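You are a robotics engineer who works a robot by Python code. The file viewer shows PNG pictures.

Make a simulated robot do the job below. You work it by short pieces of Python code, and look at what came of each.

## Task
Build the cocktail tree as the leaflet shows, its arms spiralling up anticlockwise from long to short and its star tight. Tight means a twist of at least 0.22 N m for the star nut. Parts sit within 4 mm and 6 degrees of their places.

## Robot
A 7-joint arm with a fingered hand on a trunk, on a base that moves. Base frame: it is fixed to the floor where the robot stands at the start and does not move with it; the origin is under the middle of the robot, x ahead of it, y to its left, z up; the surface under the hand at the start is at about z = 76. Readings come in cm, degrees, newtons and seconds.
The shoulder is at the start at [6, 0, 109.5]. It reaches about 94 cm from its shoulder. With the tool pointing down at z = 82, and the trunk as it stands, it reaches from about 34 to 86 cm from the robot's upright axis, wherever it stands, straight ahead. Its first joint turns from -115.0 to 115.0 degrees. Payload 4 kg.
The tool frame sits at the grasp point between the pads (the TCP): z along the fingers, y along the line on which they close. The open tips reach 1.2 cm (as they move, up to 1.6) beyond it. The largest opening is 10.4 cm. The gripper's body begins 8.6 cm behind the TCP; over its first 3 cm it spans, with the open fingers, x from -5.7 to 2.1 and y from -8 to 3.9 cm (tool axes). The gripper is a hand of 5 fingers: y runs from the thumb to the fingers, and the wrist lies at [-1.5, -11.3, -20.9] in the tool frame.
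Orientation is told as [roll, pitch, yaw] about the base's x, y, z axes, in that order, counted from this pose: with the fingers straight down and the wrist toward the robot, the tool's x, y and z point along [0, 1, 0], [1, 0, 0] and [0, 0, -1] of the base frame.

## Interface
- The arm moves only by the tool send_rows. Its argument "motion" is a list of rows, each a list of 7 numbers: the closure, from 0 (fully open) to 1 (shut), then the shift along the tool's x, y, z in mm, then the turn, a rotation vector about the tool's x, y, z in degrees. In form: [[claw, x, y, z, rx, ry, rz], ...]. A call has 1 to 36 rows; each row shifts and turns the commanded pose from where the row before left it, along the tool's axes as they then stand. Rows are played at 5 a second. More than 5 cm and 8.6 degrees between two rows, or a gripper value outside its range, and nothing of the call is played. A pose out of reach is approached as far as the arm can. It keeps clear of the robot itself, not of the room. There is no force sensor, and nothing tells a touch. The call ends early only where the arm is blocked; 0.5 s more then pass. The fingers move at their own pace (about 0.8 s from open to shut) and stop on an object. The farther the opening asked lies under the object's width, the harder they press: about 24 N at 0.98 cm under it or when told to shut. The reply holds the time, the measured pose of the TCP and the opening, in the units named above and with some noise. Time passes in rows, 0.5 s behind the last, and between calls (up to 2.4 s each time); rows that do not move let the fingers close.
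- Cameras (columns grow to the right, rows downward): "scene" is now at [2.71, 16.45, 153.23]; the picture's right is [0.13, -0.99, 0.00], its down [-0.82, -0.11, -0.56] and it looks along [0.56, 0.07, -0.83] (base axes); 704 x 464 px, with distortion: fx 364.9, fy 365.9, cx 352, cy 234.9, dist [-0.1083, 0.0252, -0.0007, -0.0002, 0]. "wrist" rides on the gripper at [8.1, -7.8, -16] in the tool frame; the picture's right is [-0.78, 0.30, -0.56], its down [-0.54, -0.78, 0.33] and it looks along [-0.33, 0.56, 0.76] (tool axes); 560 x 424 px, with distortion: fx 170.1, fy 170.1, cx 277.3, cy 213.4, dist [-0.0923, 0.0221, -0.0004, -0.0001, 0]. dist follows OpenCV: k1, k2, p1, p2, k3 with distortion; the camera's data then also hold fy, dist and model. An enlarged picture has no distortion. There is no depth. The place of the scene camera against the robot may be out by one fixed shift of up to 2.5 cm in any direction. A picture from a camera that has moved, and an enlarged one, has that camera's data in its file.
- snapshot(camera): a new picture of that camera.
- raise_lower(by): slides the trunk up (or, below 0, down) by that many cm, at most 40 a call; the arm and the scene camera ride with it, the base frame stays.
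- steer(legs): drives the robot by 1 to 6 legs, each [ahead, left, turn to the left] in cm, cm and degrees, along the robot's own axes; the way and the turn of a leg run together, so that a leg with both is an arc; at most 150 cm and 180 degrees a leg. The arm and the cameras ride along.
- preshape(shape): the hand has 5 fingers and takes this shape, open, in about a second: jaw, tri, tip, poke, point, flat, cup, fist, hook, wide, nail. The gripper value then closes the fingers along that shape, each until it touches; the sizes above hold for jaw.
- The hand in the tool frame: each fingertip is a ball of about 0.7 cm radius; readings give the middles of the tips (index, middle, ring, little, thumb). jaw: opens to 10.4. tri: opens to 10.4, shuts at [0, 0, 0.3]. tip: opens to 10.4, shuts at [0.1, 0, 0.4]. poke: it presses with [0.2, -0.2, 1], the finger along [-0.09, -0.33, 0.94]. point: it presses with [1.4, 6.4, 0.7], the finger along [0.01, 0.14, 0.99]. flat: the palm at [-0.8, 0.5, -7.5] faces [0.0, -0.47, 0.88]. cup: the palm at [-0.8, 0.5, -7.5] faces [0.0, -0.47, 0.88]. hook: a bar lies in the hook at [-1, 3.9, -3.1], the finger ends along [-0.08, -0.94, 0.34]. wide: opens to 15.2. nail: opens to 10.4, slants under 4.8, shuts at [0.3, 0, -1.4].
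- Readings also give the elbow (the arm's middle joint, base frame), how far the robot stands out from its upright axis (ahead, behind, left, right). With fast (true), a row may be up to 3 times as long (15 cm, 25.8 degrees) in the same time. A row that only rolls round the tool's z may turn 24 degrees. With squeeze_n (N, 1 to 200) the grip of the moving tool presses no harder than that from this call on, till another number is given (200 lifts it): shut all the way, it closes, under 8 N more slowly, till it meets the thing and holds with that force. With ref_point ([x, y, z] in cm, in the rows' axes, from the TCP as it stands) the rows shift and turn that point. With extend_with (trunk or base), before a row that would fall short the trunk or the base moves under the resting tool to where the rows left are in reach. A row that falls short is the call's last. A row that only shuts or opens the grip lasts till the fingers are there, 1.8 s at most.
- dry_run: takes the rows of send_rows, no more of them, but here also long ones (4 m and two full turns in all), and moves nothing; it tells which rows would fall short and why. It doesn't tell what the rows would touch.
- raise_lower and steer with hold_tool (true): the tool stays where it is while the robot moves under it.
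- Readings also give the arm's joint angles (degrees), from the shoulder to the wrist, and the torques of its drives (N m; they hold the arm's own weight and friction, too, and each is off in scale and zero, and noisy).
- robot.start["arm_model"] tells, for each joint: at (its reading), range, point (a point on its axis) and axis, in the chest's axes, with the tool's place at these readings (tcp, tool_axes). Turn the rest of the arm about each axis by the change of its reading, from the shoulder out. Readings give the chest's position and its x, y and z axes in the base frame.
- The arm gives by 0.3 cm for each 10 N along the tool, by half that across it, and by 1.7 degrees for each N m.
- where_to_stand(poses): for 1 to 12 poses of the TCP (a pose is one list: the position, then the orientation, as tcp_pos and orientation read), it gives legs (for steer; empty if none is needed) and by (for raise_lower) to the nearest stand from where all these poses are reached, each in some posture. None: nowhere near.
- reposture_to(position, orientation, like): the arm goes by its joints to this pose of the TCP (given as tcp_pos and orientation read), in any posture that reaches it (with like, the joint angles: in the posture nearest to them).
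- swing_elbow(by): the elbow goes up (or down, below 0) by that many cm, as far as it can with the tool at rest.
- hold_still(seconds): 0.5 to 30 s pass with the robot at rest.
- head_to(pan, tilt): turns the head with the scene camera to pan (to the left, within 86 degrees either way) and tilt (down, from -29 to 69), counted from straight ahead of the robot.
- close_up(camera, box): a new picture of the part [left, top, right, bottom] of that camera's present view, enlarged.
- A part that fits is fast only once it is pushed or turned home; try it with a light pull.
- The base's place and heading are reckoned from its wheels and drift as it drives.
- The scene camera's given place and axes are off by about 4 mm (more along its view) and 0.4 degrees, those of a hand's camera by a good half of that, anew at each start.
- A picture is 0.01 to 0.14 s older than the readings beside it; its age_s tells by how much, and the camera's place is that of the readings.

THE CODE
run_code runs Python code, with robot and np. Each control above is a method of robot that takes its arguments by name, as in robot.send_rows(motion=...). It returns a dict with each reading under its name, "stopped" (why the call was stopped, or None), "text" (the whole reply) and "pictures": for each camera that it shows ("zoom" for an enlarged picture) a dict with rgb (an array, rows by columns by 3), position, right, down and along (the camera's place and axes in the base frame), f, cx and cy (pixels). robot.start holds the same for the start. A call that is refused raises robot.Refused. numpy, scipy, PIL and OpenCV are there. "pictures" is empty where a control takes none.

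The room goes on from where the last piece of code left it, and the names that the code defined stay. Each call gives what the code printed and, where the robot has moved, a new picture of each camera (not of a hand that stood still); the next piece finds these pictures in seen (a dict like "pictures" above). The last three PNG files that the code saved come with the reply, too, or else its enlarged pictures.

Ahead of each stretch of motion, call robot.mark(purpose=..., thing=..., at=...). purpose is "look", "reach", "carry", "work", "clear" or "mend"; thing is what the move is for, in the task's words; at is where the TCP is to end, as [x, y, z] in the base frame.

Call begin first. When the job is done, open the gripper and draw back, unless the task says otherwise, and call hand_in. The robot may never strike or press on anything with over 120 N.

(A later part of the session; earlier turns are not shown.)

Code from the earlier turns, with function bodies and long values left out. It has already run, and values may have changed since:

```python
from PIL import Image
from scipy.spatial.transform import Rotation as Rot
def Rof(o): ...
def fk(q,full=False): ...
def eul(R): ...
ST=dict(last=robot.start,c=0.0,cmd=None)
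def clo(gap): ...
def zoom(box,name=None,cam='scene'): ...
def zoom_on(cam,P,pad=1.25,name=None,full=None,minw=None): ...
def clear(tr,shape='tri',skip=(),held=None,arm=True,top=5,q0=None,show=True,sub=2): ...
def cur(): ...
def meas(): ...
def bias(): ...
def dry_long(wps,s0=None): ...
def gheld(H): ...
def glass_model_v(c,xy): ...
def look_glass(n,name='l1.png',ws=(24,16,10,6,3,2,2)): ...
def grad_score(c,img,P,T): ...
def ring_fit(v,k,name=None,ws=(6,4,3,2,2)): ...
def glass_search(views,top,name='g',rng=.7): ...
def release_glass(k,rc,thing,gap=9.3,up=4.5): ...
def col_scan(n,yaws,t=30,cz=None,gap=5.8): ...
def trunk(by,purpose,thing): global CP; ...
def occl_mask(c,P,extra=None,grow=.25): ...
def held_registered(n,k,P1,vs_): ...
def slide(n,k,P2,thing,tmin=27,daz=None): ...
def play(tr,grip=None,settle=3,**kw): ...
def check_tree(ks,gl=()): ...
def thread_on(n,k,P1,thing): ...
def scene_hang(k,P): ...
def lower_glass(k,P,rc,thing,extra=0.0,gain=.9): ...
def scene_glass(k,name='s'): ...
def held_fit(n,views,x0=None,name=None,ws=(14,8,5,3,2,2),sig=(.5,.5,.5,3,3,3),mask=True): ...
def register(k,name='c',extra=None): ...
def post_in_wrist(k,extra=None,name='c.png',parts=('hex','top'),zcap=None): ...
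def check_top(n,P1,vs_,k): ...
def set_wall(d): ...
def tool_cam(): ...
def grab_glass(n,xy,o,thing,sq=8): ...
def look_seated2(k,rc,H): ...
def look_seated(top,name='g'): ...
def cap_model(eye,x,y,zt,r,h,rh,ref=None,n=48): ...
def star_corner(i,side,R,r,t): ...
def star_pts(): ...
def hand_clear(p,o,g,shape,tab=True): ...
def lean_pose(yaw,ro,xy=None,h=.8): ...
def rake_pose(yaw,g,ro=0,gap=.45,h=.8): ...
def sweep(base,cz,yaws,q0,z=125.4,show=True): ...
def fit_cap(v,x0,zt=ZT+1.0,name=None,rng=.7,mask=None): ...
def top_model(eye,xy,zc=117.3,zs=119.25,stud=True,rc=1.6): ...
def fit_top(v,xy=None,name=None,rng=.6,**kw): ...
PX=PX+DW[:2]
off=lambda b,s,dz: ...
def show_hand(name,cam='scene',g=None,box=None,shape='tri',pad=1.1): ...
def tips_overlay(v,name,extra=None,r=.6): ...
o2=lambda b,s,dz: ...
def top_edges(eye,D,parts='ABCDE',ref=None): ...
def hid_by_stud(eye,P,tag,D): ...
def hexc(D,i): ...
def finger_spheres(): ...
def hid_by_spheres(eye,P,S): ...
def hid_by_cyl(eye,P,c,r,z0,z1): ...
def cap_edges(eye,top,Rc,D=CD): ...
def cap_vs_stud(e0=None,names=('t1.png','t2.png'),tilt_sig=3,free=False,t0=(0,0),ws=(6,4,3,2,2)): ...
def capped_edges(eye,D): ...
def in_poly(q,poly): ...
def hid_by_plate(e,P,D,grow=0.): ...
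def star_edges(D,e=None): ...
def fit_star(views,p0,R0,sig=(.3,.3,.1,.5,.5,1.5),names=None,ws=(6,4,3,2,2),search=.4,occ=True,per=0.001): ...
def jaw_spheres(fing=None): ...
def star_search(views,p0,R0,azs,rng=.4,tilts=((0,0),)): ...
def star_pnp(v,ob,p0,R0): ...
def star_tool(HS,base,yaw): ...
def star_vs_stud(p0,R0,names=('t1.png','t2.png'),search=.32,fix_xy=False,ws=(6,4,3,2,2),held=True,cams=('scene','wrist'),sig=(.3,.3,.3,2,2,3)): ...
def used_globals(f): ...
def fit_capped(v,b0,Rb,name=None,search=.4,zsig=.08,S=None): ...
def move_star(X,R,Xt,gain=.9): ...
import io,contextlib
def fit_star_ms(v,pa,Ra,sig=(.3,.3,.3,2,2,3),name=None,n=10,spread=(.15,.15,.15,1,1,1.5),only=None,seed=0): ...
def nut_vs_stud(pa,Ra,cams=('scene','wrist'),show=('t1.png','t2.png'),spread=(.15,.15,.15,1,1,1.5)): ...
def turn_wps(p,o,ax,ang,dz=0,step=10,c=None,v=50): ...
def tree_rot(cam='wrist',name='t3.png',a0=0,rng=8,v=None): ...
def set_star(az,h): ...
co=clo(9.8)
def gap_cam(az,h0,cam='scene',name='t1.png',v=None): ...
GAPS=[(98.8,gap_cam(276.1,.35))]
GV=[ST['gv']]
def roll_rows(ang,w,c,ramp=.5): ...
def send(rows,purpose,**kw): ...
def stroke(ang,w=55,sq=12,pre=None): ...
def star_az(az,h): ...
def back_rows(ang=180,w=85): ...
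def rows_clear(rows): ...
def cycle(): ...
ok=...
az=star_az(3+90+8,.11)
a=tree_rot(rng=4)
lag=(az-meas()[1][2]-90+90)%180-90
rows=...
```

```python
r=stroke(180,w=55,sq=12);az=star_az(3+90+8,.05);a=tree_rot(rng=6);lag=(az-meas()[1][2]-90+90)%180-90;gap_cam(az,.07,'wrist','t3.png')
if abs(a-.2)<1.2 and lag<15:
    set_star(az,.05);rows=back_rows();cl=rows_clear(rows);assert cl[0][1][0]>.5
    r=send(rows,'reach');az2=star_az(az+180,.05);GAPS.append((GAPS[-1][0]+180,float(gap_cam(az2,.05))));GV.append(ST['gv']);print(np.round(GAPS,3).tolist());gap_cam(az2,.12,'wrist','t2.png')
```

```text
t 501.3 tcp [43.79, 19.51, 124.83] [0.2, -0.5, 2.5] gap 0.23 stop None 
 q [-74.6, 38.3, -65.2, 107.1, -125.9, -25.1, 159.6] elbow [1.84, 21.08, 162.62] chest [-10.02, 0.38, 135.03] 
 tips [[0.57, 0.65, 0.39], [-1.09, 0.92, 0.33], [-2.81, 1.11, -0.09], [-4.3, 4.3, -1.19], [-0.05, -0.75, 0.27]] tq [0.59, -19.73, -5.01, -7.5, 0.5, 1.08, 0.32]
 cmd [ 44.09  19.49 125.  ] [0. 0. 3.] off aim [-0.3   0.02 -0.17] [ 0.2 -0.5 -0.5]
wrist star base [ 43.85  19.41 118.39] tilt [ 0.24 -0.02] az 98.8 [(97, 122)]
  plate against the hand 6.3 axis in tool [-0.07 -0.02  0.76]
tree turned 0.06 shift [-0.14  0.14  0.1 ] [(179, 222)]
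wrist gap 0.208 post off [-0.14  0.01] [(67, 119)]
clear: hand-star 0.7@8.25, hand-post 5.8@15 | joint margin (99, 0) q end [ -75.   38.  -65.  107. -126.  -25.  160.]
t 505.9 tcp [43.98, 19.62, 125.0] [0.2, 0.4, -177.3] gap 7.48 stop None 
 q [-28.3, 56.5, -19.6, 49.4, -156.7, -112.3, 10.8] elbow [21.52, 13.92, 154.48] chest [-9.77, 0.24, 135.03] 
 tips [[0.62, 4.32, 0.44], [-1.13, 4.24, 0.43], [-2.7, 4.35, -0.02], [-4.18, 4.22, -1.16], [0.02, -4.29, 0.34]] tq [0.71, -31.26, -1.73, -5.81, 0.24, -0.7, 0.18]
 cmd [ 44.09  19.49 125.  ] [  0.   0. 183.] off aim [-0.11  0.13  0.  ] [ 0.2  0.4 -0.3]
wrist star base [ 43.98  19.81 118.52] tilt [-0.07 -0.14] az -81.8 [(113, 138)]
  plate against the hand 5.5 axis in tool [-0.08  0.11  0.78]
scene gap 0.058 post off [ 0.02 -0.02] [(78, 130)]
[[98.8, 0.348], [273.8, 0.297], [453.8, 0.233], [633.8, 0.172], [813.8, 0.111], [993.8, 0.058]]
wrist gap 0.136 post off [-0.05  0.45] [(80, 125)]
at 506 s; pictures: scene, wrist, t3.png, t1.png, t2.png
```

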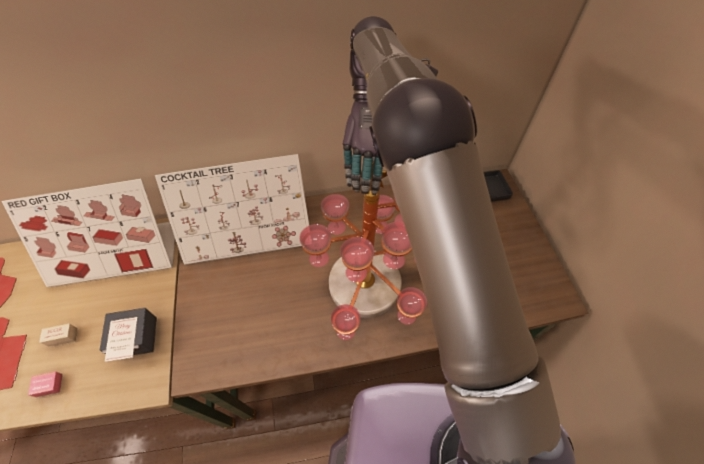

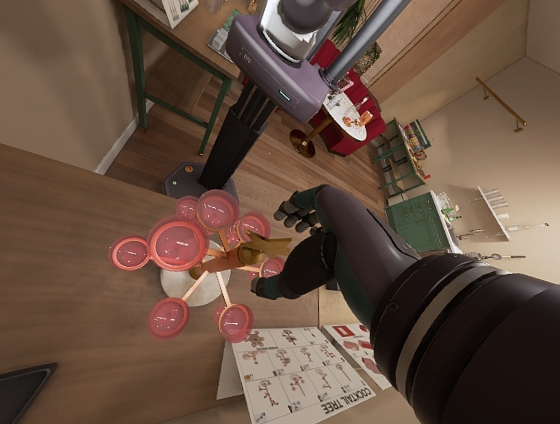

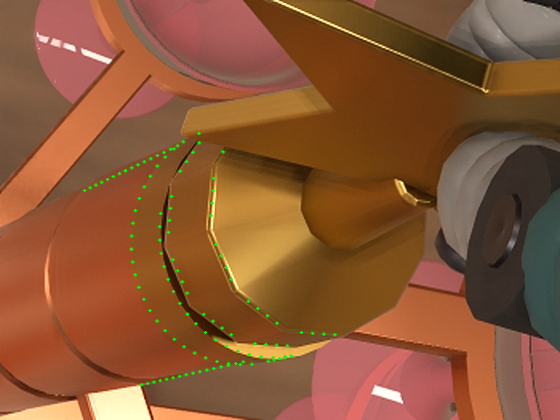

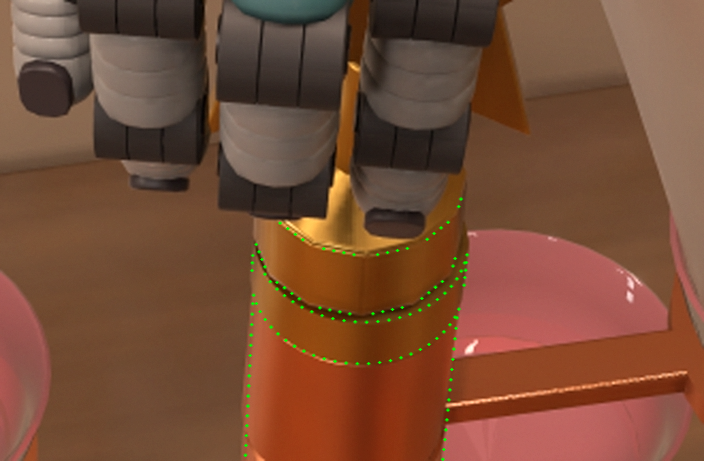

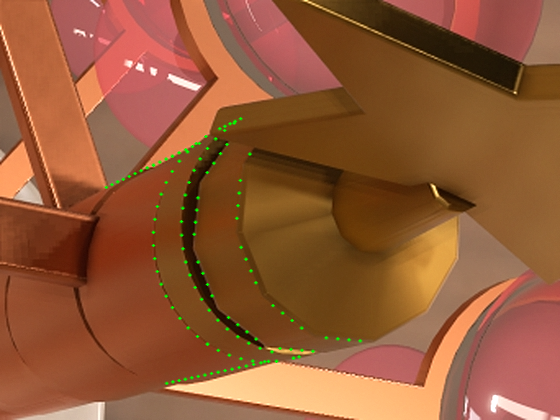

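```python
LOG=[]
def probe(tree=True):
    L=ST['last'];y=meas()[1][2];t=np.array(L['fingertips']);guess=np.degrees(np.arctan2(t[2,1]-t[0,1],3.3))
    az=star_az(y+90+(LOG[-1][2] if LOG else 0),.03);lag=(az-y-90+90)%180-90;a=tree_rot(rng=5,a0=round(LOG[-1][3]) if LOG else 0) if tree else 0
    LOG.append((round(cur()[1][2],1),round(float(bias()[1][2]),2),round(lag,1),round(a,2),L['joint torques'][6],L['joint torques'][5],L['joint torques'][4],t[:,1].tolist()));
    for l in LOG: print([float(x) if np.ndim(x)==0 else x for x in l])
    return az
r=stroke(65,w=40,sq=200);az=probe()
```

```text
t 511.9 tcp [43.96, 19.45, 124.79] [0.1, 0.3, 117.7] gap 0.06 stop None 
 q [-25.4, 44.5, -24.8, 72.9, -129.6, -86.5, 54.0] elbow [18.17, 10.71, 159.79] chest [-9.83, 0.12, 135.0] 
 tips [[0.45, 0.68, 0.35], [-1.09, 0.78, 0.29], [-2.72, 0.96, -0.05], [-4.23, 4.1, -1.21], [0.01, -0.51, 0.26]] tq [-0.11, -28.06, -1.1, -6.6, 1.61, -0.41, 0.14]
 cmd [ 44.09  19.49 125.  ] [  0.   0. 118.] off aim [-0.13 -0.04 -0.21] [ 0.1  0.3 -0.3]
wrist star base [ 44.12  19.72 118.43] tilt [-0.05  0.03] az -151.6 [(111, 126)]
  plate against the hand 0.7 axis in tool [-0.04  0.02  0.73]
tree turned -0.71 shift [0.04 0.3  0.02] [(100, 136)]
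[118.0, -0.3, 0.7, -0.71, 0.14, -0.41, 1.61, [0.68, 0.78, 0.96, 4.1, -0.51]]
at 512 s; pictures: scene, wrist, t2.png, t3.png
```

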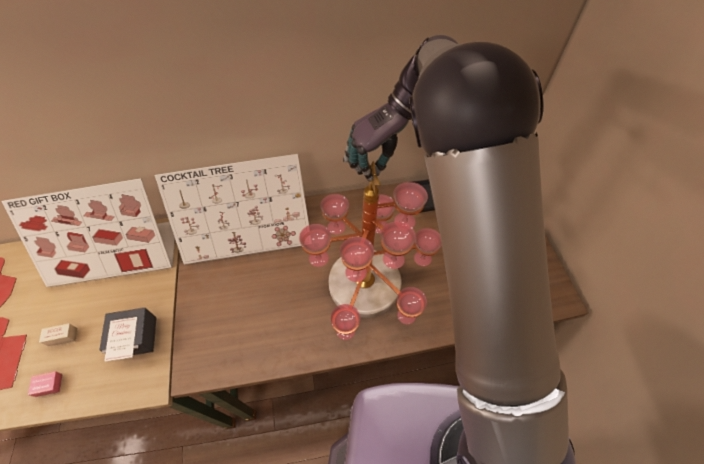

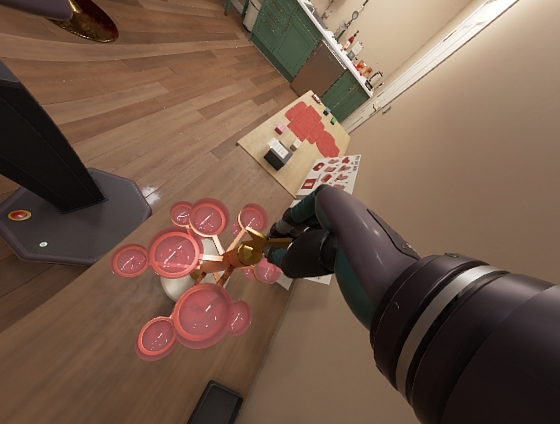

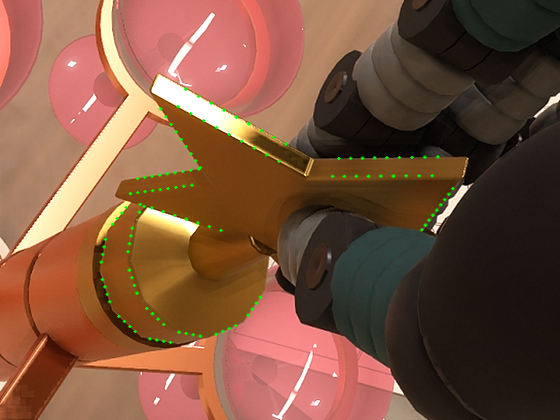

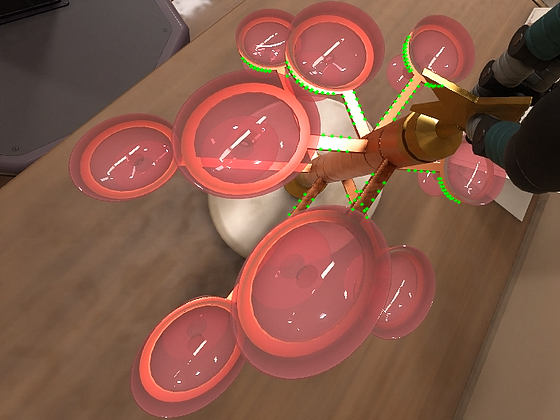

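```python
print(tree_rot('scene',name='t1.png',rng=2))
while cur()[1][2]>24:
    r=send(roll_rows(22,35,1.,ramp=.25),'work');az=probe()
    if LOG[-1][2]-LOG[0][2]>2.2 or abs(LOG[-1][3])>1.6 or LOG[-1][4]>.42: print('resistance');break
```

```text
tree turned -0.05 shift [ 0.06  0.02 -0.1 ] [(330, 419)]
-0.051576226401700974
t 513.3 tcp [43.93, 19.43, 124.78] [-0.2, 0.2, 95.8] gap 0.06 stop None 
 q [-28.2, 38.9, -28.1, 83.8, -122.3, -73.3, 65.3] elbow [15.38, 10.1, 162.34] chest [-9.87, 0.12, 135.0] 
 tips [[0.45, 0.68, 0.35], [-1.09, 0.78, 0.29], [-2.72, 0.96, -0.05], [-4.23, 4.1, -1.21], [0.01, -0.51, 0.26]] tq [-0.32, -26.93, -1.38, -6.49, 1.66, -0.14, 0.15]
 cmd [ 44.09  19.49 125.  ] [ 0.  0. 96.] off aim [-0.16 -0.06 -0.22] [-0.2  0.2 -0.2]
wrist star base [ 44.23  19.5  118.32] tilt [-0.22  0.18] az -173.3 [(115, 125)]
  plate against the hand 0.9 axis in tool [-0.1   0.06  0.77]
tree turned -0.26 shift [0.19 0.12 0.  ] [(115, 157)]
[118.0, -0.3, 0.7, -0.71, 0.14, -0.41, 1.61, [0.68, 0.78, 0.96, 4.1, -0.51]]
[96.0, -0.2, 0.9, -0.26, 0.15, -0.14, 1.66, [0.68, 0.78, 0.96, 4.1, -0.51]]
t 514.8 tcp [43.83, 19.51, 124.8] [-0.2, 0.0, 73.7] gap 0.06 stop None 
 q [-33.2, 33.5, -31.6, 93.7, -116.3, -58.5, 77.7] elbow [11.93, 10.94, 163.97] chest [-9.94, 0.05, 135.06] 
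 tips [[0.45, 0.68, 0.35], [-1.09, 0.78, 0.29], [-2.72, 0.96, -0.05], [-4.23, 4.1, -1.21], [0.01, -0.51, 0.26]] tq [-0.37, -25.91, -1.21, -7.93, 2.18, 0.01, 0.15]
 cmd [ 44.09  19.49 125.  ] [ 0.  0. 74.] off aim [-0.26  0.02 -0.2 ] [-0.2  0.  -0.3]
wrist star base [ 44.12  19.43 118.39] tilt [-0.06  0.17] az 165.3 [(109, 125)]
  plate against the hand 1.6 axis in tool [-0.08  0.02  0.76]
tree turned -0.19 shift [ 0.11  0.05 -0.04] [(140, 182)]
[118.0, -0.3, 0.7, -0.71, 0.14, -0.41, 1.61, [0.68, 0.78, 0.96, 4.1, -0.51]]
[96.0, -0.2, 0.9, -0.26, 0.15, -0.14, 1.66, [0.68, 0.78, 0.96, 4.1, -0.51]]
[74.0, -0.3, 1.6, -0.19, 0.15, 0.01, 2.18, [0.68, 0.78, 0.96, 4.1, -0.51]]
t 516.2 tcp [43.79, 19.53, 124.78] [-0.3, -0.1, 51.6] gap 0.01 stop None 
 q [-40.8, 29.2, -35.8, 101.7, -112.9, -42.3, 93.1] elbow [8.83, 11.25, 165.45] chest [-10.0, 0.21, 134.98] 
 tips [[0.48, 0.64, 0.32], [-1.09, 0.78, 0.29], [-2.85, 0.87, -0.03], [-4.33, 4.08, -1.24], [-0.05, -0.67, 0.26]] tq [0.51, -22.23, -2.31, -7.06, 1.23, 0.39, 0.2]
 cmd [ 44.09  19.49 125.  ] [ 0.  0. 52.] off aim [-0.3   0.04 -0.22] [-0.3 -0.1 -0.4]
wrist star base [ 44.02  19.42 118.43] tilt [-0.01  0.09] az 143.4 [(111, 125)]
  plate against the hand 1.8 axis in tool [-0.11  0.03  0.72]
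tree turned -0.22 shift [0.   0.07 0.03] [(143, 179)]
[118.0, -0.3, 0.7, -0.71, 0.14, -0.41, 1.61, [0.68, 0.78, 0.96, 4.1, -0.51]]
[96.0, -0.2, 0.9, -0.26, 0.15, -0.14, 1.66, [0.68, 0.78, 0.96, 4.1, -0.51]]
[74.0, -0.3, 1.6, -0.19, 0.15, 0.01, 2.18, [0.68, 0.78, 0.96, 4.1, -0.51]]
[52.0, -0.4, 1.8, -0.22, 0.2, 0.39, 1.23, [0.64, 0.78, 0.87, 4.08, -0.67]]
t 517.7 tcp [43.83, 19.53, 124.88] [-0.1, -0.1, 29.7] gap 0.02 stop None 
 q [-52.7, 27.8, -43.3, 106.3, -115.9, -27.9, 117.1] elbow [5.77, 12.82, 166.11] chest [-9.99, 0.21, 134.98] 
 tips [[0.48, 0.64, 0.32], [-1.09, 0.78, 0.29], [-2.85, 0.87, -0.03], [-4.33, 4.08, -1.24], [-0.05, -0.67, 0.26]] tq [0.16, -19.86, -2.46, -7.44, 0.88, 0.54, 0.29]
 cmd [ 44.09  19.49 125.  ] [ 0.  0. 30.] off aim [-0.26  0.04 -0.12] [-0.1 -0.1 -0.3]
wrist star base [ 43.95  19.33 118.25] tilt [0.29 0.04] az 122.1 [(104, 125)]
  plate against the hand 2.4 axis in tool [-0.14 -0.    0.82]
tree turned -0.04 shift [-0.17 -0.01 -0.02] [(165, 198)]
[118.0, -0.3, 0.7, -0.71, 0.14, -0.41, 1.61, [0.68, 0.78, 0.96, 4.1, -0.51]]
[96.0, -0.2, 0.9, -0.26, 0.15, -0.14, 1.66, [0.68, 0.78, 0.96, 4.1, -0.51]]
[74.0, -0.3, 1.6, -0.19, 0.15, 0.01, 2.18, [0.68, 0.78, 0.96, 4.1, -0.51]]
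[52.0, -0.4, 1.8, -0.22, 0.2, 0.39, 1.23, [0.64, 0.78, 0.87, 4.08, -0.67]]
[30.0, -0.3, 2.4, -0.04, 0.29, 0.54, 0.88, [0.64, 0.78, 0.87, 4.08, -0.67]]
t 519.2 tcp [43.97, 19.52, 124.98] [-0.2, -0.4, 7.5] gap 0.02 stop None 
 q [-70.8, 34.9, -60.5, 107.3, -125.6, -23.5, 152.7] elbow [2.6, 18.68, 163.88] chest [-10.0, 0.22, 135.01] 
 tips [[0.95, 0.53, 0.41], [-1.06, 0.83, 0.42], [-2.76, 1.01, -0.05], [-4.33, 4.08, -1.24], [-0.01, -0.68, 0.34]] tq [0.28, -18.34, -3.33, -7.15, 0.65, 0.62, 0.43]
 cmd [ 44.09  19.49 125.  ] [0. 0. 8.] off aim [-0.12  0.03 -0.02] [-0.2 -0.4 -0.5]
wrist star base [ 43.88  19.3  118.28] tilt [0.27 0.07] az 104.2 [(99, 125)]
  plate against the hand 6.7 axis in tool [-0.08 -0.05  0.83]
tree turned 0.27 shift [-0.22 -0.1  -0.01] [(173, 230)]
[118.0, -0.3, 0.7, -0.71, 0.14, -0.41, 1.61, [0.68, 0.78, 0.96, 4.1, -0.51]]
[96.0, -0.2, 0.9, -0.26, 0.15, -0.14, 1.66, [0.68, 0.78, 0.96, 4.1, -0.51]]
[74.0, -0.3, 1.6, -0.19, 0.15, 0.01, 2.18, [0.68, 0.78, 0.96, 4.1, -0.51]]
[52.0, -0.4, 1.8, -0.22, 0.2, 0.39, 1.23, [0.64, 0.78, 0.87, 4.08, -0.67]]
[30.0, -0.3, 2.4, -0.04, 0.29, 0.54, 0.88, [0.64, 0.78, 0.87, 4.08, -0.67]]
[8.0, -0.5, 6.7, 0.27, 0.43, 0.62, 0.65, [0.53, 0.83, 1.01, 4.08, -0.68]]
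resistance
at 519 s; pictures: scene, wrist, t1.png, t2.png, t3.png
```

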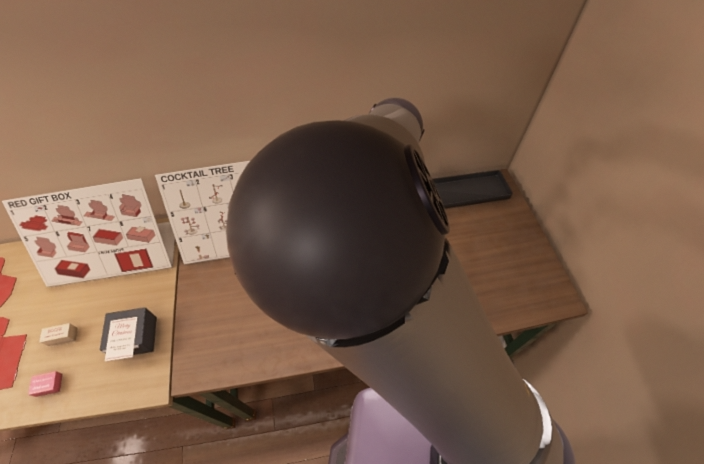

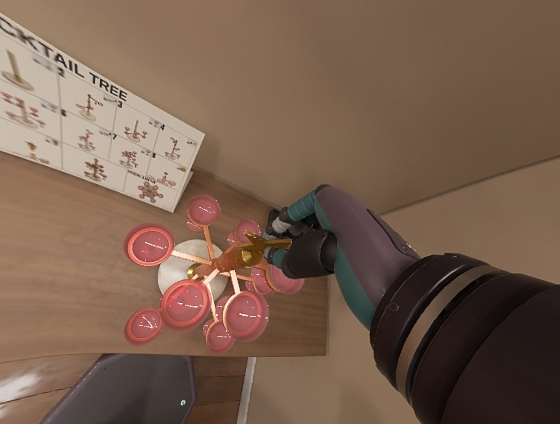

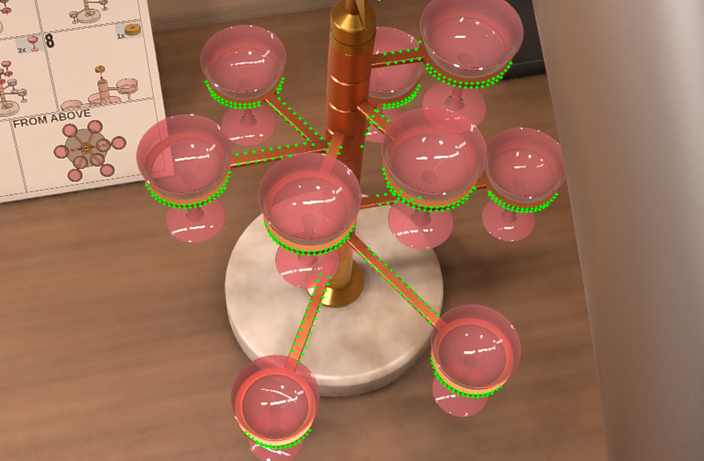

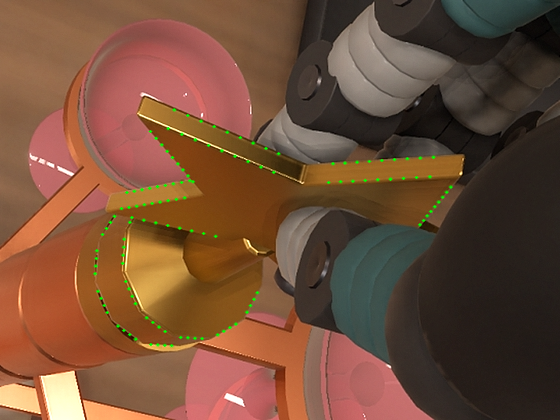

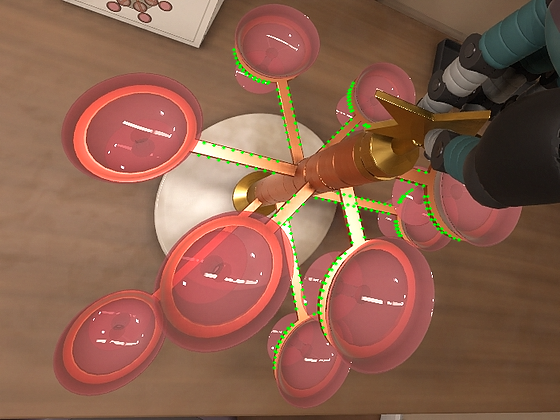

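```python
r=send(roll_rows(9,15,1.,ramp=.2),'work');az=probe();tips_overlay(zoom((235,200,325,290),None,'wrist'),'t1.png')
```

```text
t 520.5 tcp [43.95, 19.57, 124.99] [-0.2, -0.1, -1.2] gap 0.02 stop None 
 q [-78.4, 43.8, -71.7, 106.2, -122.7, -29.4, 163.1] elbow [1.09, 23.84, 160.03] chest [-9.98, 0.21, 134.83] 
 tips [[0.79, 0.51, 0.44], [-1.06, 0.83, 0.42], [-2.76, 1.01, -0.05], [-4.33, 4.08, -1.24], [-0.1, -0.69, 0.34]] tq [0.08, -19.98, -5.27, -7.25, 0.86, 0.96, 0.41]
 cmd [ 44.09  19.49 125.  ] [ 0.  0. -1.] off aim [-0.14  0.08 -0.01] [-0.2 -0.1 -0.2]
wrist star base [ 43.9   19.38 118.18] tilt [ 0.28 -0.09] az 95.3 [(98, 125)]
  plate against the hand 6.5 axis in tool [-0.06 -0.07  0.84]
tree turned 0.24 shift [-0.17  0.13  0.03] [(178, 218)]
[118.0, -0.3, 0.7, -0.71, 0.14, -0.41, 1.61, [0.68, 0.78, 0.96, 4.1, -0.51]]
[96.0, -0.2, 0.9, -0.26, 0.15, -0.14, 1.66, [0.68, 0.78, 0.96, 4.1, -0.51]]
[74.0, -0.3, 1.6, -0.19, 0.15, 0.01, 2.18, [0.68, 0.78, 0.96, 4.1, -0.51]]
[52.0, -0.4, 1.8, -0.22, 0.2, 0.39, 1.23, [0.64, 0.78, 0.87, 4.08, -0.67]]
[30.0, -0.3, 2.4, -0.04, 0.29, 0.54, 0.88, [0.64, 0.78, 0.87, 4.08, -0.67]]
[8.0, -0.5, 6.7, 0.27, 0.43, 0.62, 0.65, [0.53, 0.83, 1.01, 4.08, -0.68]]
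[-1.0, -0.2, 6.5, 0.24, 0.41, 0.96, 0.86, [0.51, 0.83, 1.01, 4.08, -0.69]]
at 520 s; pictures: scene, wrist, t2.png, t3.png, t1.png
```

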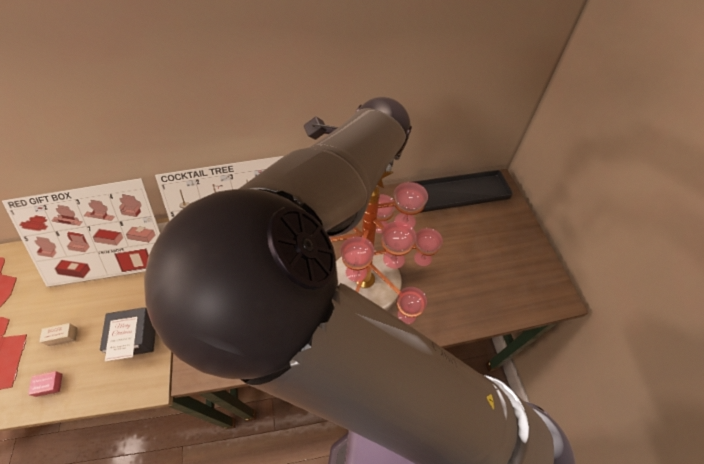

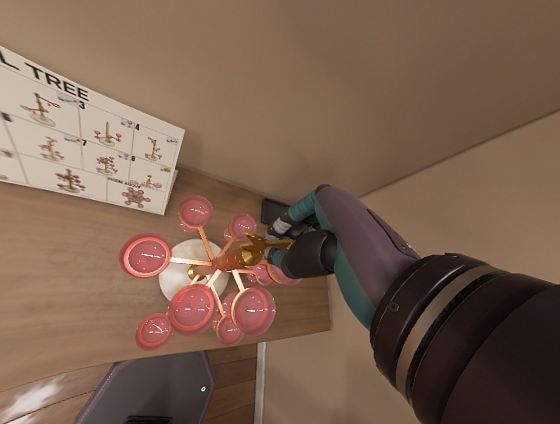

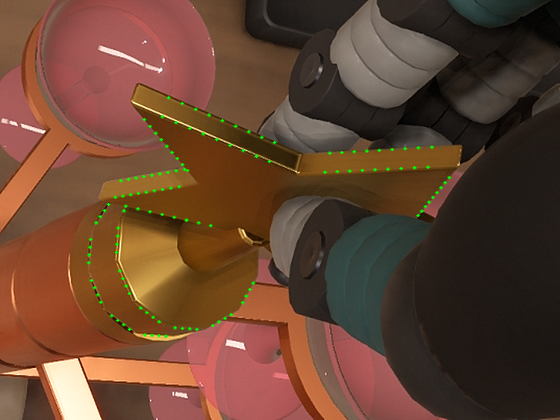

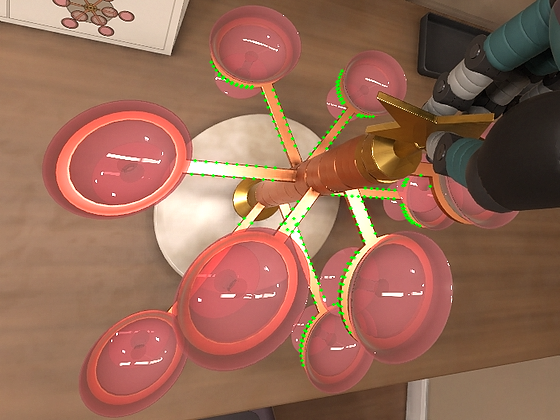

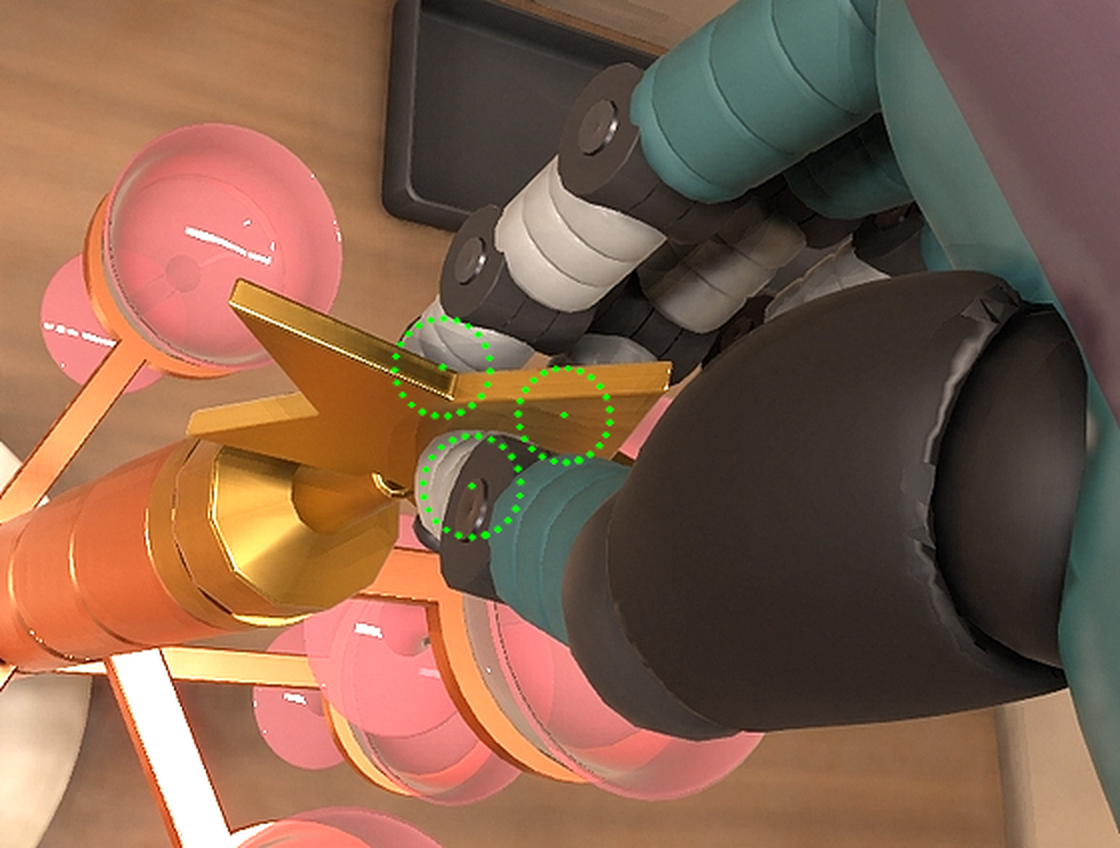

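```python
set_star(az,.0);rows=back_rows(183);cl=rows_clear(rows)
r=send(rows[:1],'reach');print('unloaded tq',r['joint torques'])
r=send(rows[1:],'reach');az2=star_az(az+180,.0);GAPS.append((GAPS[-1][0]+183,float(gap_cam(az2,.02))));GV.append(ST['gv']);print(np.round(GAPS,3).tolist());gap_cam(az2,.08,'wrist','t2.png')
```

```text
clear: hand-star 0.8@8.25, hand-post 5.8@15 | joint margin (99, 0) q end [ -78.   44.  -72.  106. -123.  -29.  163.]
t 522.2 tcp [43.95, 19.57, 125.02] [-0.2, -0.1, -1.1] gap 9.42 stop None 
 q [-78.4, 44.0, -71.8, 105.9, -122.8, -29.7, 163.2] elbow [1.09, 23.84, 160.03] chest [-9.94, 0.24, 134.83] 
 tips [[0.58, 5.53, 0.38], [-1.14, 5.63, 0.34], [-2.71, 5.63, -0.01], [-4.25, 5.71, -1.83], [-0.02, -5.7, 0.3]] tq [1.0, -19.07, -4.92, -5.0, 0.14, 0.6, 0.13]
 cmd [ 44.09  19.49 125.  ] [ 0.  0. -1.] off aim [-0.14  0.08  0.02] [-0.2 -0.1 -0.1]
unloaded tq [1.0, -19.07, -4.92, -5.0, 0.14, 0.6, 0.13]
t 525.6 tcp [43.93, 19.57, 124.88] [0.1, 0.4, -178.4] gap 7.0 stop None 
 q [-30.2, 56.9, -24.7, 49.8, -153.0, -112.8, 9.8] elbow [21.29, 14.7, 153.78] chest [-9.76, 0.24, 134.96] 
 tips [[0.58, 4.09, 0.48], [-1.07, 4.16, 0.39], [-2.74, 4.38, 0.04], [-4.28, 4.51, -1.29], [-0.05, -3.95, 0.33]] tq [0.73, -31.81, -2.04, -5.67, 0.21, -0.65, 0.18]
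 cmd [ 44.09  19.49 125.  ] [  0.   0. 182.] off aim [-0.16  0.08 -0.12] [ 0.1  0.4 -0.4]
wrist star base [ 43.95  19.77 118.29] tilt [-0.13 -0.11] az -85.3 [(117, 138)]
  plate against the hand 3.1 axis in tool [-0.14  0.03  0.82]
scene gap 0.052 post off [ 0.04 -0.03] [(83, 129)]
[[98.8, 0.348], [273.8, 0.297], [453.8, 0.233], [633.8, 0.172], [813.8, 0.111], [993.8, 0.058], [1176.8, 0.052]]
wrist gap 0.187 post off [0.01 0.36] [(67, 126)]
at 526 s; pictures: scene, wrist, t1.png, t2.png
```

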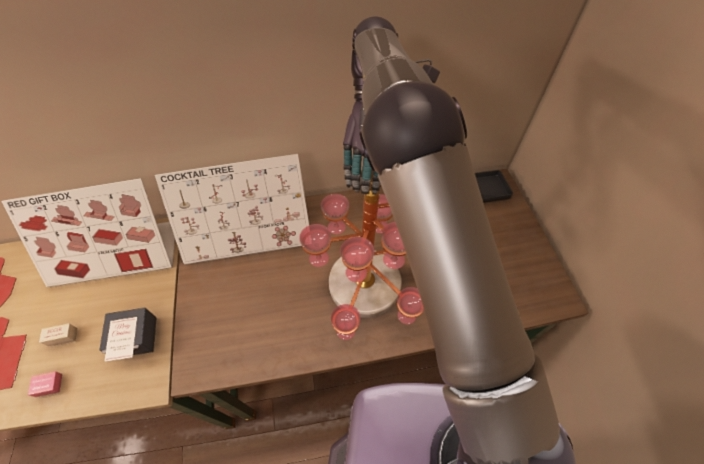

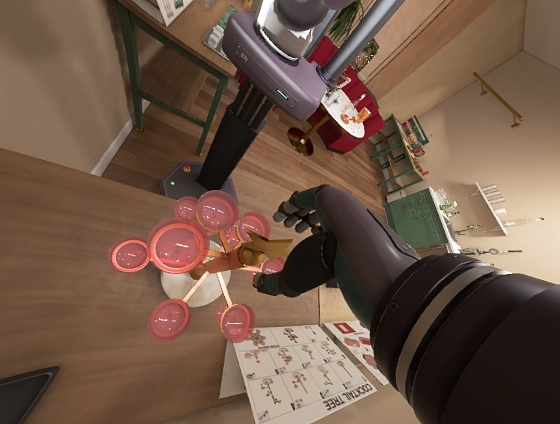

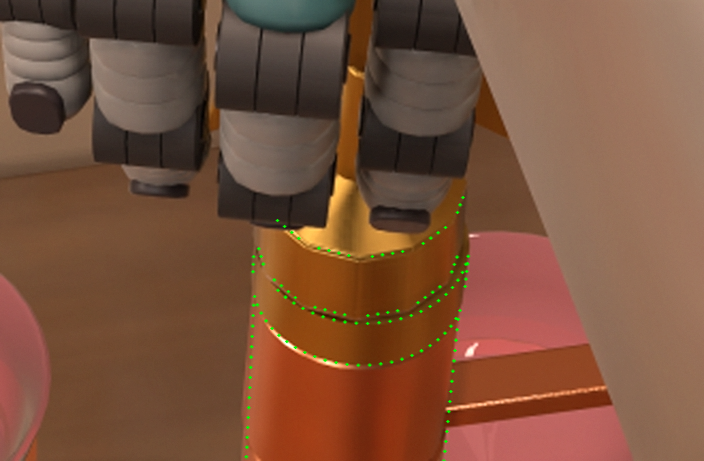

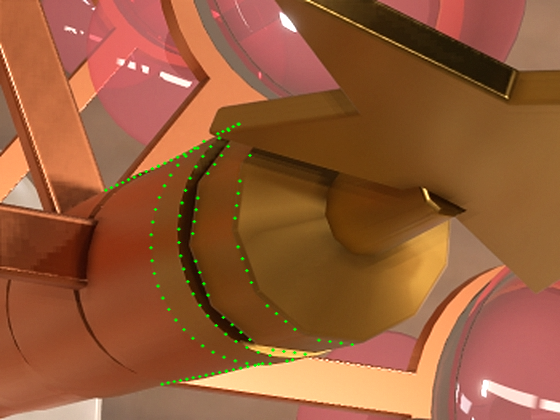

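```python
SIG=np.array([.35,.7,.25,.35,.07,.09,.045])
def jac(q):
    pp,RR,pts,ax=fk(np.array(q,float),True);return np.vstack([np.cross(ax,pp-pts).T/100,ax.T])
def wrench(q,dt,sig=SIG,prior=(8,8,10,.4,.4,1)):
    J=jac(q);A=np.vstack([J.T/sig[:,None],np.diag(1/np.array(prior))]);b=np.r_[np.array(dt)/sig,np.zeros(6)];C_=np.linalg.inv(A.T@A);w=C_@A.T@b
    print('force on the star',w[:3].round(1),'moment',w[3:].round(2),'sd',np.sqrt(np.diag(C_)).round(2));return w
q=[-78.4,43.8,-71.7,106.2,-122.7,-29.4,163.1]
wrench(q,np.array([0.08,-19.98,-5.27,-7.25,0.86,0.96,0.41])-[1.0,-19.07,-4.92,-5.0,0.14,0.6,0.13]);print(jac(q).round(2))
# free running at yaw 3, for comparison
for tq in([0.59,-19.73,-5.01,-7.5,0.5,1.08,0.32],[0.09,-19.03,-4.04,-5.67,0.2,0.21,0.23],[0.84,-19.92,-5.47,-7.17,0.32,1.09,0.26],[-0.35,-19.79,-4.32,-7.22,0.57,0.62,0.36]):
    wrench([-74.9,38.5,-65.9,106.8,-126.3,-25.7,159.7],np.array(tq)-[1.0,-18.6,-4.3,-5.0,0.14,0.6,0.13])
```

```text
force on the star [1.5 2.6 3.1] moment [ 0.19  0.03 -0.04] sd [1.45 0.67 1.08 0.2  0.27 0.15]
[[ 0.19 -0.02 -0.21 -0.29  0.04  0.2   0.01]
 [-0.48 -0.1   0.36 -0.34  0.14 -0.07  0.04]
 [ 0.   -0.29 -0.3  -0.31  0.03  0.11  0.01]
 [ 0.   -0.98  0.14 -0.17  0.9  -0.25  0.61]
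 [ 0.    0.2   0.68  0.73 -0.16 -0.95 -0.01]
 [-1.   -0.    0.72 -0.66 -0.41 -0.18 -0.8 ]]
force on the star [1.7 2.  4.4] moment [-0.13  0.24 -0.16] sd [1.53 0.68 1.19 0.21 0.27 0.16]
force on the star [-2.   1.6  2.9] moment [-0.24  0.26 -0.2 ] sd [1.53 0.68 1.19 0.21 0.27 0.16]
force on the star [0.6 1.  5.4] moment [-0.2   0.2  -0.18] sd [1.53 0.68 1.19 0.21 0.27 0.16]
force on the star [-0.6  3.   4.8] moment [-0.17  0.22 -0.22] sd [1.53 0.68 1.19 0.21 0.27 0.16]
at 526 s; pictures: none, as the robot has not moved
```

```python
T_un=np.array(ST['last']['joint torques']);LOG=[];AZL=[az2]
def probe():
    L=ST['last'];y=meas()[1][2];t=np.array(L['fingertips'])
    az=star_az(y+90+(LOG[-1][2] if LOG else 3),.0);lag=(az-y-90+90)%180-90;a=tree_rot(rng=5,a0=round(LOG[-1][3]) if LOG else 0)
    LOG.append((round(cur()[1][2],1),round(float(bias()[1][2]),2),round(lag,1),round(a,2),round((AZL[0]-az+90)%360-90,1),L['joint torques'],t[:,1].tolist(),t[:,0].tolist()))
    for l in LOG: print([float(x) if np.ndim(x)==0 else x for x in l])
    return az
r=stroke(18,w=20,sq=200);az=probe()
```

```text
t 530.5 tcp [43.79, 19.67, 124.83] [0.3, 0.4, 163.9] gap 0.01 stop None 
 q [-27.6, 55.0, -24.0, 53.3, -145.2, -108.8, 24.3] elbow [21.55, 13.34, 154.84] chest [-9.88, 0.28, 134.9] 
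 tips [[0.69, 0.67, 0.49], [-1.03, 0.7, 0.39], [-2.71, 0.69, -0.01], [-4.28, 0.2, -1.2], [0.18, -0.68, 0.24]] tq [2.17, -33.04, -2.46, -6.72, 0.03, 0.23, 0.1]
 cmd [ 44.09  19.49 125.  ] [  0.   0. 164.] off aim [-0.3   0.18 -0.17] [ 0.3  0.4 -0.1]
wrist star base [ 44.13  19.86 118.36] tilt [-0.07 -0.11] az -105.8 [(99, 125)]
  plate against the hand 0.3 axis in tool [-0.04 -0.03  0.74]
tree turned -0.41 shift [ 0.09  0.5  -0.05] [(131, 174)]
[164.0, -0.1, 0.3, -0.41, 20.5, [2.17, -33.04, -2.46, -6.72, 0.03, 0.23, 0.1], [0.67, 0.7, 0.69, 0.2, -0.68], [0.69, -1.03, -2.71, -4.28, 0.18]]
at 531 s; pictures: scene, wrist, t2.png, t3.png
```

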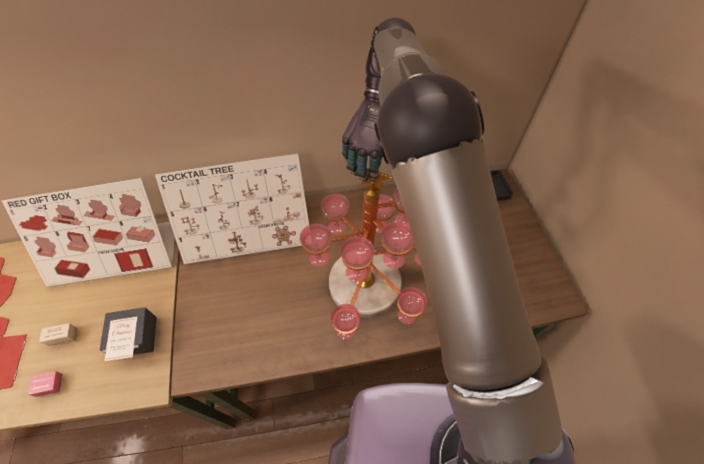

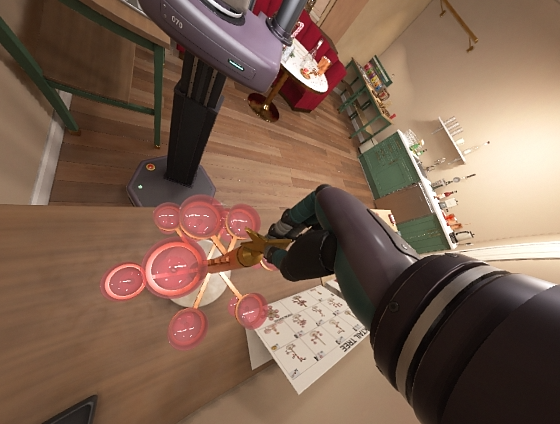

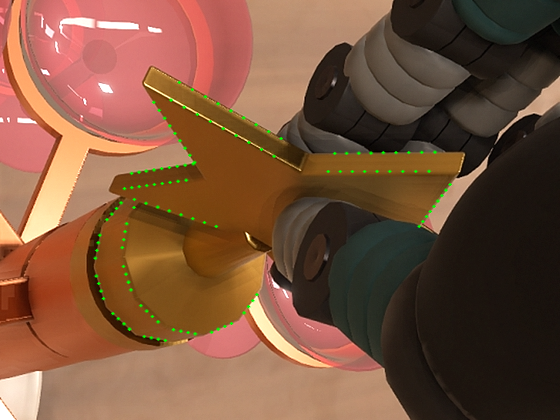

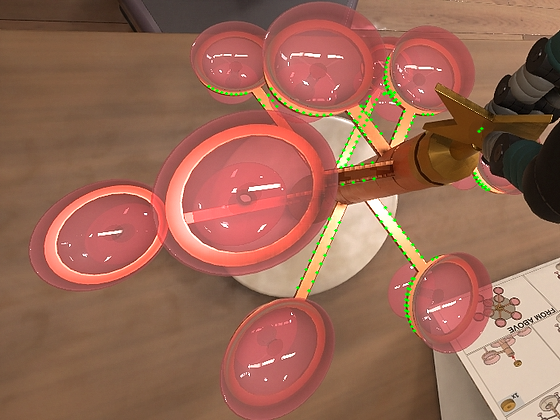

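```python
print(cur(),ST['c'],ST['last']['time'])
while cur()[1][2]>24:
    r=send(roll_rows(20,30,1.,ramp=.25),'work')
    with contextlib.redirect_stdout(io.StringIO()): az=probe()
    print('  LOG',[float(x) if np.ndim(x)==0 else x for x in LOG[-1]])
    if LOG[-1][2]-LOG[0][2]>4 or abs(LOG[-1][3])>1.6: print('resistance');break
```

```text
(array([ 44.09,  19.49, 125.  ]), array([  0.,   0., 164.])) 1.0 530.5
t 531.9 tcp [43.79, 19.64, 124.8] [0.3, 0.1, 143.9] gap 0.01 stop None 
 q [-26.7, 51.5, -25.8, 60.6, -136.4, -101.3, 37.8] elbow [20.51, 12.21, 156.67] chest [-9.88, 0.24, 134.9] 
 tips [[0.54, 0.63, 0.55], [-1.12, 0.67, 0.43], [-2.71, 0.69, -0.01], [-4.28, 0.2, -1.2], [0.02, -0.69, 0.24]] tq [1.42, -31.9, -2.41, -6.84, 0.98, 0.31, -0.04]
 cmd [ 44.09  19.49 125.  ] [  0.   0. 144.] off aim [-0.3   0.15 -0.2 ] [ 0.3  0.1 -0.1]
  LOG [144.0, -0.1, -1.2, -0.44, 42.0, [1.42, -31.9, -2.41, -6.84, 0.98, 0.31, -0.04], [0.63, 0.67, 0.69, 0.2, -0.69], [0.54, -1.12, -2.71, -4.28, 0.02]]
t 533.2 tcp [43.81, 19.72, 124.8] [-0.1, 0.3, 123.9] gap 0.01 stop None 
 q [-27.4, 46.8, -28.4, 70.0, -128.8, -91.3, 49.2] elbow [18.97, 11.73, 159.23] chest [-9.86, 0.28, 134.9] 
 tips [[0.74, 0.5, 0.33], [-1.16, 0.6, 0.35], [-2.71, 0.69, -0.01], [-4.28, 0.2, -1.2], [0.13, -0.72, 0.16]] tq [1.43, -29.55, -3.12, -6.17, 0.6, 0.1, 0.09]
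 cmd [ 44.09  19.49 125.  ] [  0.   0. 124.] off aim [-0.28  0.23 -0.2 ] [-0.1  0.3 -0.1]
  LOG [124.0, -0.1, 1.2, -0.48, 59.7, [1.43, -29.55, -3.12, -6.17, 0.6, 0.1, 0.09], [0.5, 0.6, 0.69, 0.2, -0.72], [0.74, -1.16, -2.71, -4.28, 0.13]]
t 534.6 tcp [44.01, 19.7, 125.0] [-0.3, 0.0, 103.9] gap 0.01 stop None 
 q [-29.6, 41.9, -31.3, 79.9, -121.9, -80.1, 59.8] elbow [16.52, 11.51, 160.81] chest [-9.86, 0.29, 134.9] 
 tips [[0.74, 0.5, 0.33], [-1.16, 0.6, 0.35], [-2.76, 0.57, 0.11], [-4.28, 0.2, -1.2], [0.08, -0.76, 0.11]] tq [1.68, -27.83, -3.39, -6.17, 0.68, 0.11, 0.0]
 cmd [ 44.09  19.49 125.  ] [  0.   0. 104.] off aim [-0.08  0.21  0.  ] [-0.3  0.  -0.1]
  LOG [104.0, -0.1, 0.6, -0.11, 80.2, [1.68, -27.83, -3.39, -6.17, 0.68, 0.11, 0.0], [0.5, 0.6, 0.57, 0.2, -0.76], [0.74, -1.16, -2.76, -4.28, 0.08]]
t 536.1 tcp [44.04, 19.68, 124.99] [-0.2, 0.0, 83.8] gap 0.01 stop None 
 q [-33.6, 37.1, -34.6, 89.2, -116.2, -67.5, 70.9] elbow [13.33, 11.7, 162.82] chest [-9.87, 0.31, 134.9] 
 tips [[0.74, 0.5, 0.33], [-1.16, 0.6, 0.35], [-2.77, 0.61, -0.05], [-4.28, 0.2, -1.2], [-0.04, -0.84, 0.21]] tq [1.89, -25.8, -3.72, -6.08, 0.6, 0.37, 0.06]
 cmd [ 44.09  19.49 125.  ] [ 0.  0. 84.] off aim [-0.05  0.19 -0.01] [-0.2  0.  -0.2]
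  LOG [84.0, -0.2, 0.2, -0.06, 100.7, [1.89, -25.8, -3.72, -6.08, 0.6, 0.37, 0.06], [0.5, 0.6, 0.61, 0.2, -0.84], [0.74, -1.16, -2.77, -4.28, -0.04]]
t 537.7 tcp [44.04, 19.68, 124.99] [-0.2, 0.0, 63.8] gap 0.01 stop None 
 q [-39.6, 32.7, -38.1, 97.5, -111.7, -53.4, 83.1] elbow [10.25, 11.96, 164.45] chest [-9.9, 0.32, 134.9] 
 tips [[0.63, 0.55, 0.4], [-1.16, 0.6, 0.35], [-2.77, 0.61, -0.05], [-4.28, 0.2, -1.2], [-0.04, -0.84, 0.21]] tq [2.13, -23.36, -3.77, -6.28, 0.57, 0.56, -0.06]
 cmd [ 44.09  19.49 125.  ] [ 0.  0. 64.] off aim [-0.05  0.19 -0.01] [-0.2  0.  -0.2]
  LOG [64.0, -0.2, 0.1, -0.4, 120.9, [2.13, -23.36, -3.77, -6.28, 0.57, 0.56, -0.06], [0.55, 0.6, 0.61, 0.2, -0.84], [0.63, -1.16, -2.77, -4.28, -0.04]]
t 539.3 tcp [44.0, 19.59, 124.94] [-0.3, -0.3, 43.9] gap 0.01 stop None 
 q [-47.9, 29.5, -42.5, 103.7, -110.1, -38.7, 99.0] elbow [7.48, 12.67, 165.25] chest [-9.85, 0.28, 134.9] 
 tips [[0.62, 0.42, 0.36], [-1.16, 0.6, 0.35], [-2.77, 0.61, -0.05], [-4.28, 0.2, -1.2], [-0.04, -0.84, 0.21]] tq [0.98, -21.66, -3.35, -7.19, 0.77, 0.31, 0.16]
 cmd [ 44.09  19.49 125.  ] [ 0.  0. 44.] off aim [-0.09  0.1  -0.06] [-0.3 -0.3 -0.1]
  LOG [44.0, -0.1, 1.5, -0.32, 139.4, [0.98, -21.66, -3.35, -7.19, 0.77, 0.31, 0.16], [0.42, 0.6, 0.61, 0.2, -0.84], [0.62, -1.16, -2.77, -4.28, -0.04]]
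t 540.8 tcp [44.02, 19.56, 124.93] [0.0, -0.2, 23.9] gap 0.01 stop None 
 q [-60.0, 30.3, -51.2, 106.7, -114.6, -27.4, 123.6] elbow [4.9, 15.49, 165.33] chest [-9.88, 0.27, 134.9] 
 tips [[0.62, 0.42, 0.36], [-1.16, 0.6, 0.35], [-2.77, 0.61, -0.05], [-4.28, 0.2, -1.2], [-0.12, -0.85, 0.2]] tq [0.51, -18.69, -3.23, -6.53, 0.44, 0.4, 0.25]
 cmd [ 44.09  19.49 125.  ] [ 0.  0. 24.] off aim [-0.07  0.07 -0.07] [ 0.  -0.2 -0.1]
  LOG [24.0, -0.1, 1.2, 0.07, 159.6, [0.51, -18.69, -3.23, -6.53, 0.44, 0.4, 0.25], [0.42, 0.6, 0.61, 0.2, -0.85], [0.62, -1.16, -2.77, -4.28, -0.12]]
at 541 s; pictures: scene, wrist, t2.png, t3.png
```

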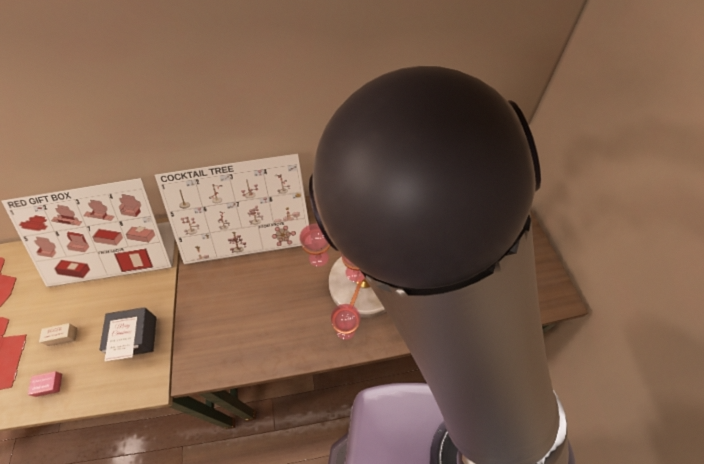

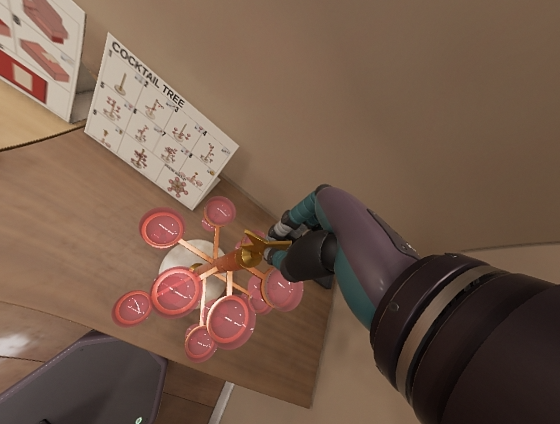

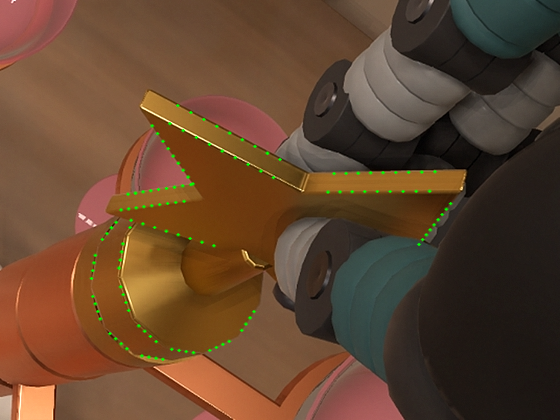

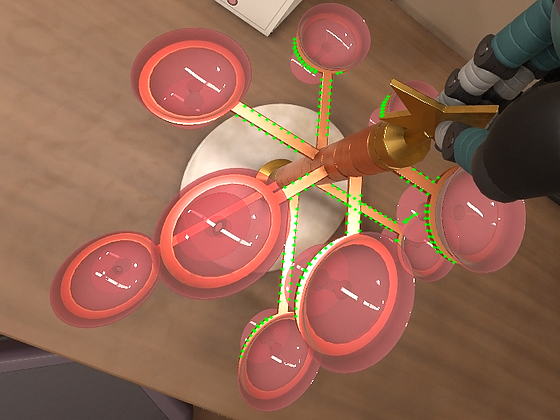

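```python
bx=np.array([np.r_[PX+[a,b],z] for a in(-1.6,1.6) for b in(-1.6,1.6) for z in(115.5,120.5)])
v=zoom_on('wrist',bx,1.05,minw=(14,10));Image.fromarray(np.clip(v['rgb']*1.4,0,255).astype(np.uint8)).resize((1120,840),Image.LANCZOS).save('t1.png')
ims=[np.clip(g['rgb'][170:420,230:490]*1.6,0,255).astype(np.uint8) for g in GV[-4:]]
Image.fromarray(np.vstack([np.hstack(ims[:2]),np.hstack(ims[2:])])).resize((1040,1000),Image.LANCZOS).save('t2.png')
gap_cam(az,.0,'wrist','t3.png')
```

```text
wrist gap -0.129 post off [ 0.04 -0.12] [(83, 123)]
at 541 s; pictures: t1.png, t2.png, t3.png
```

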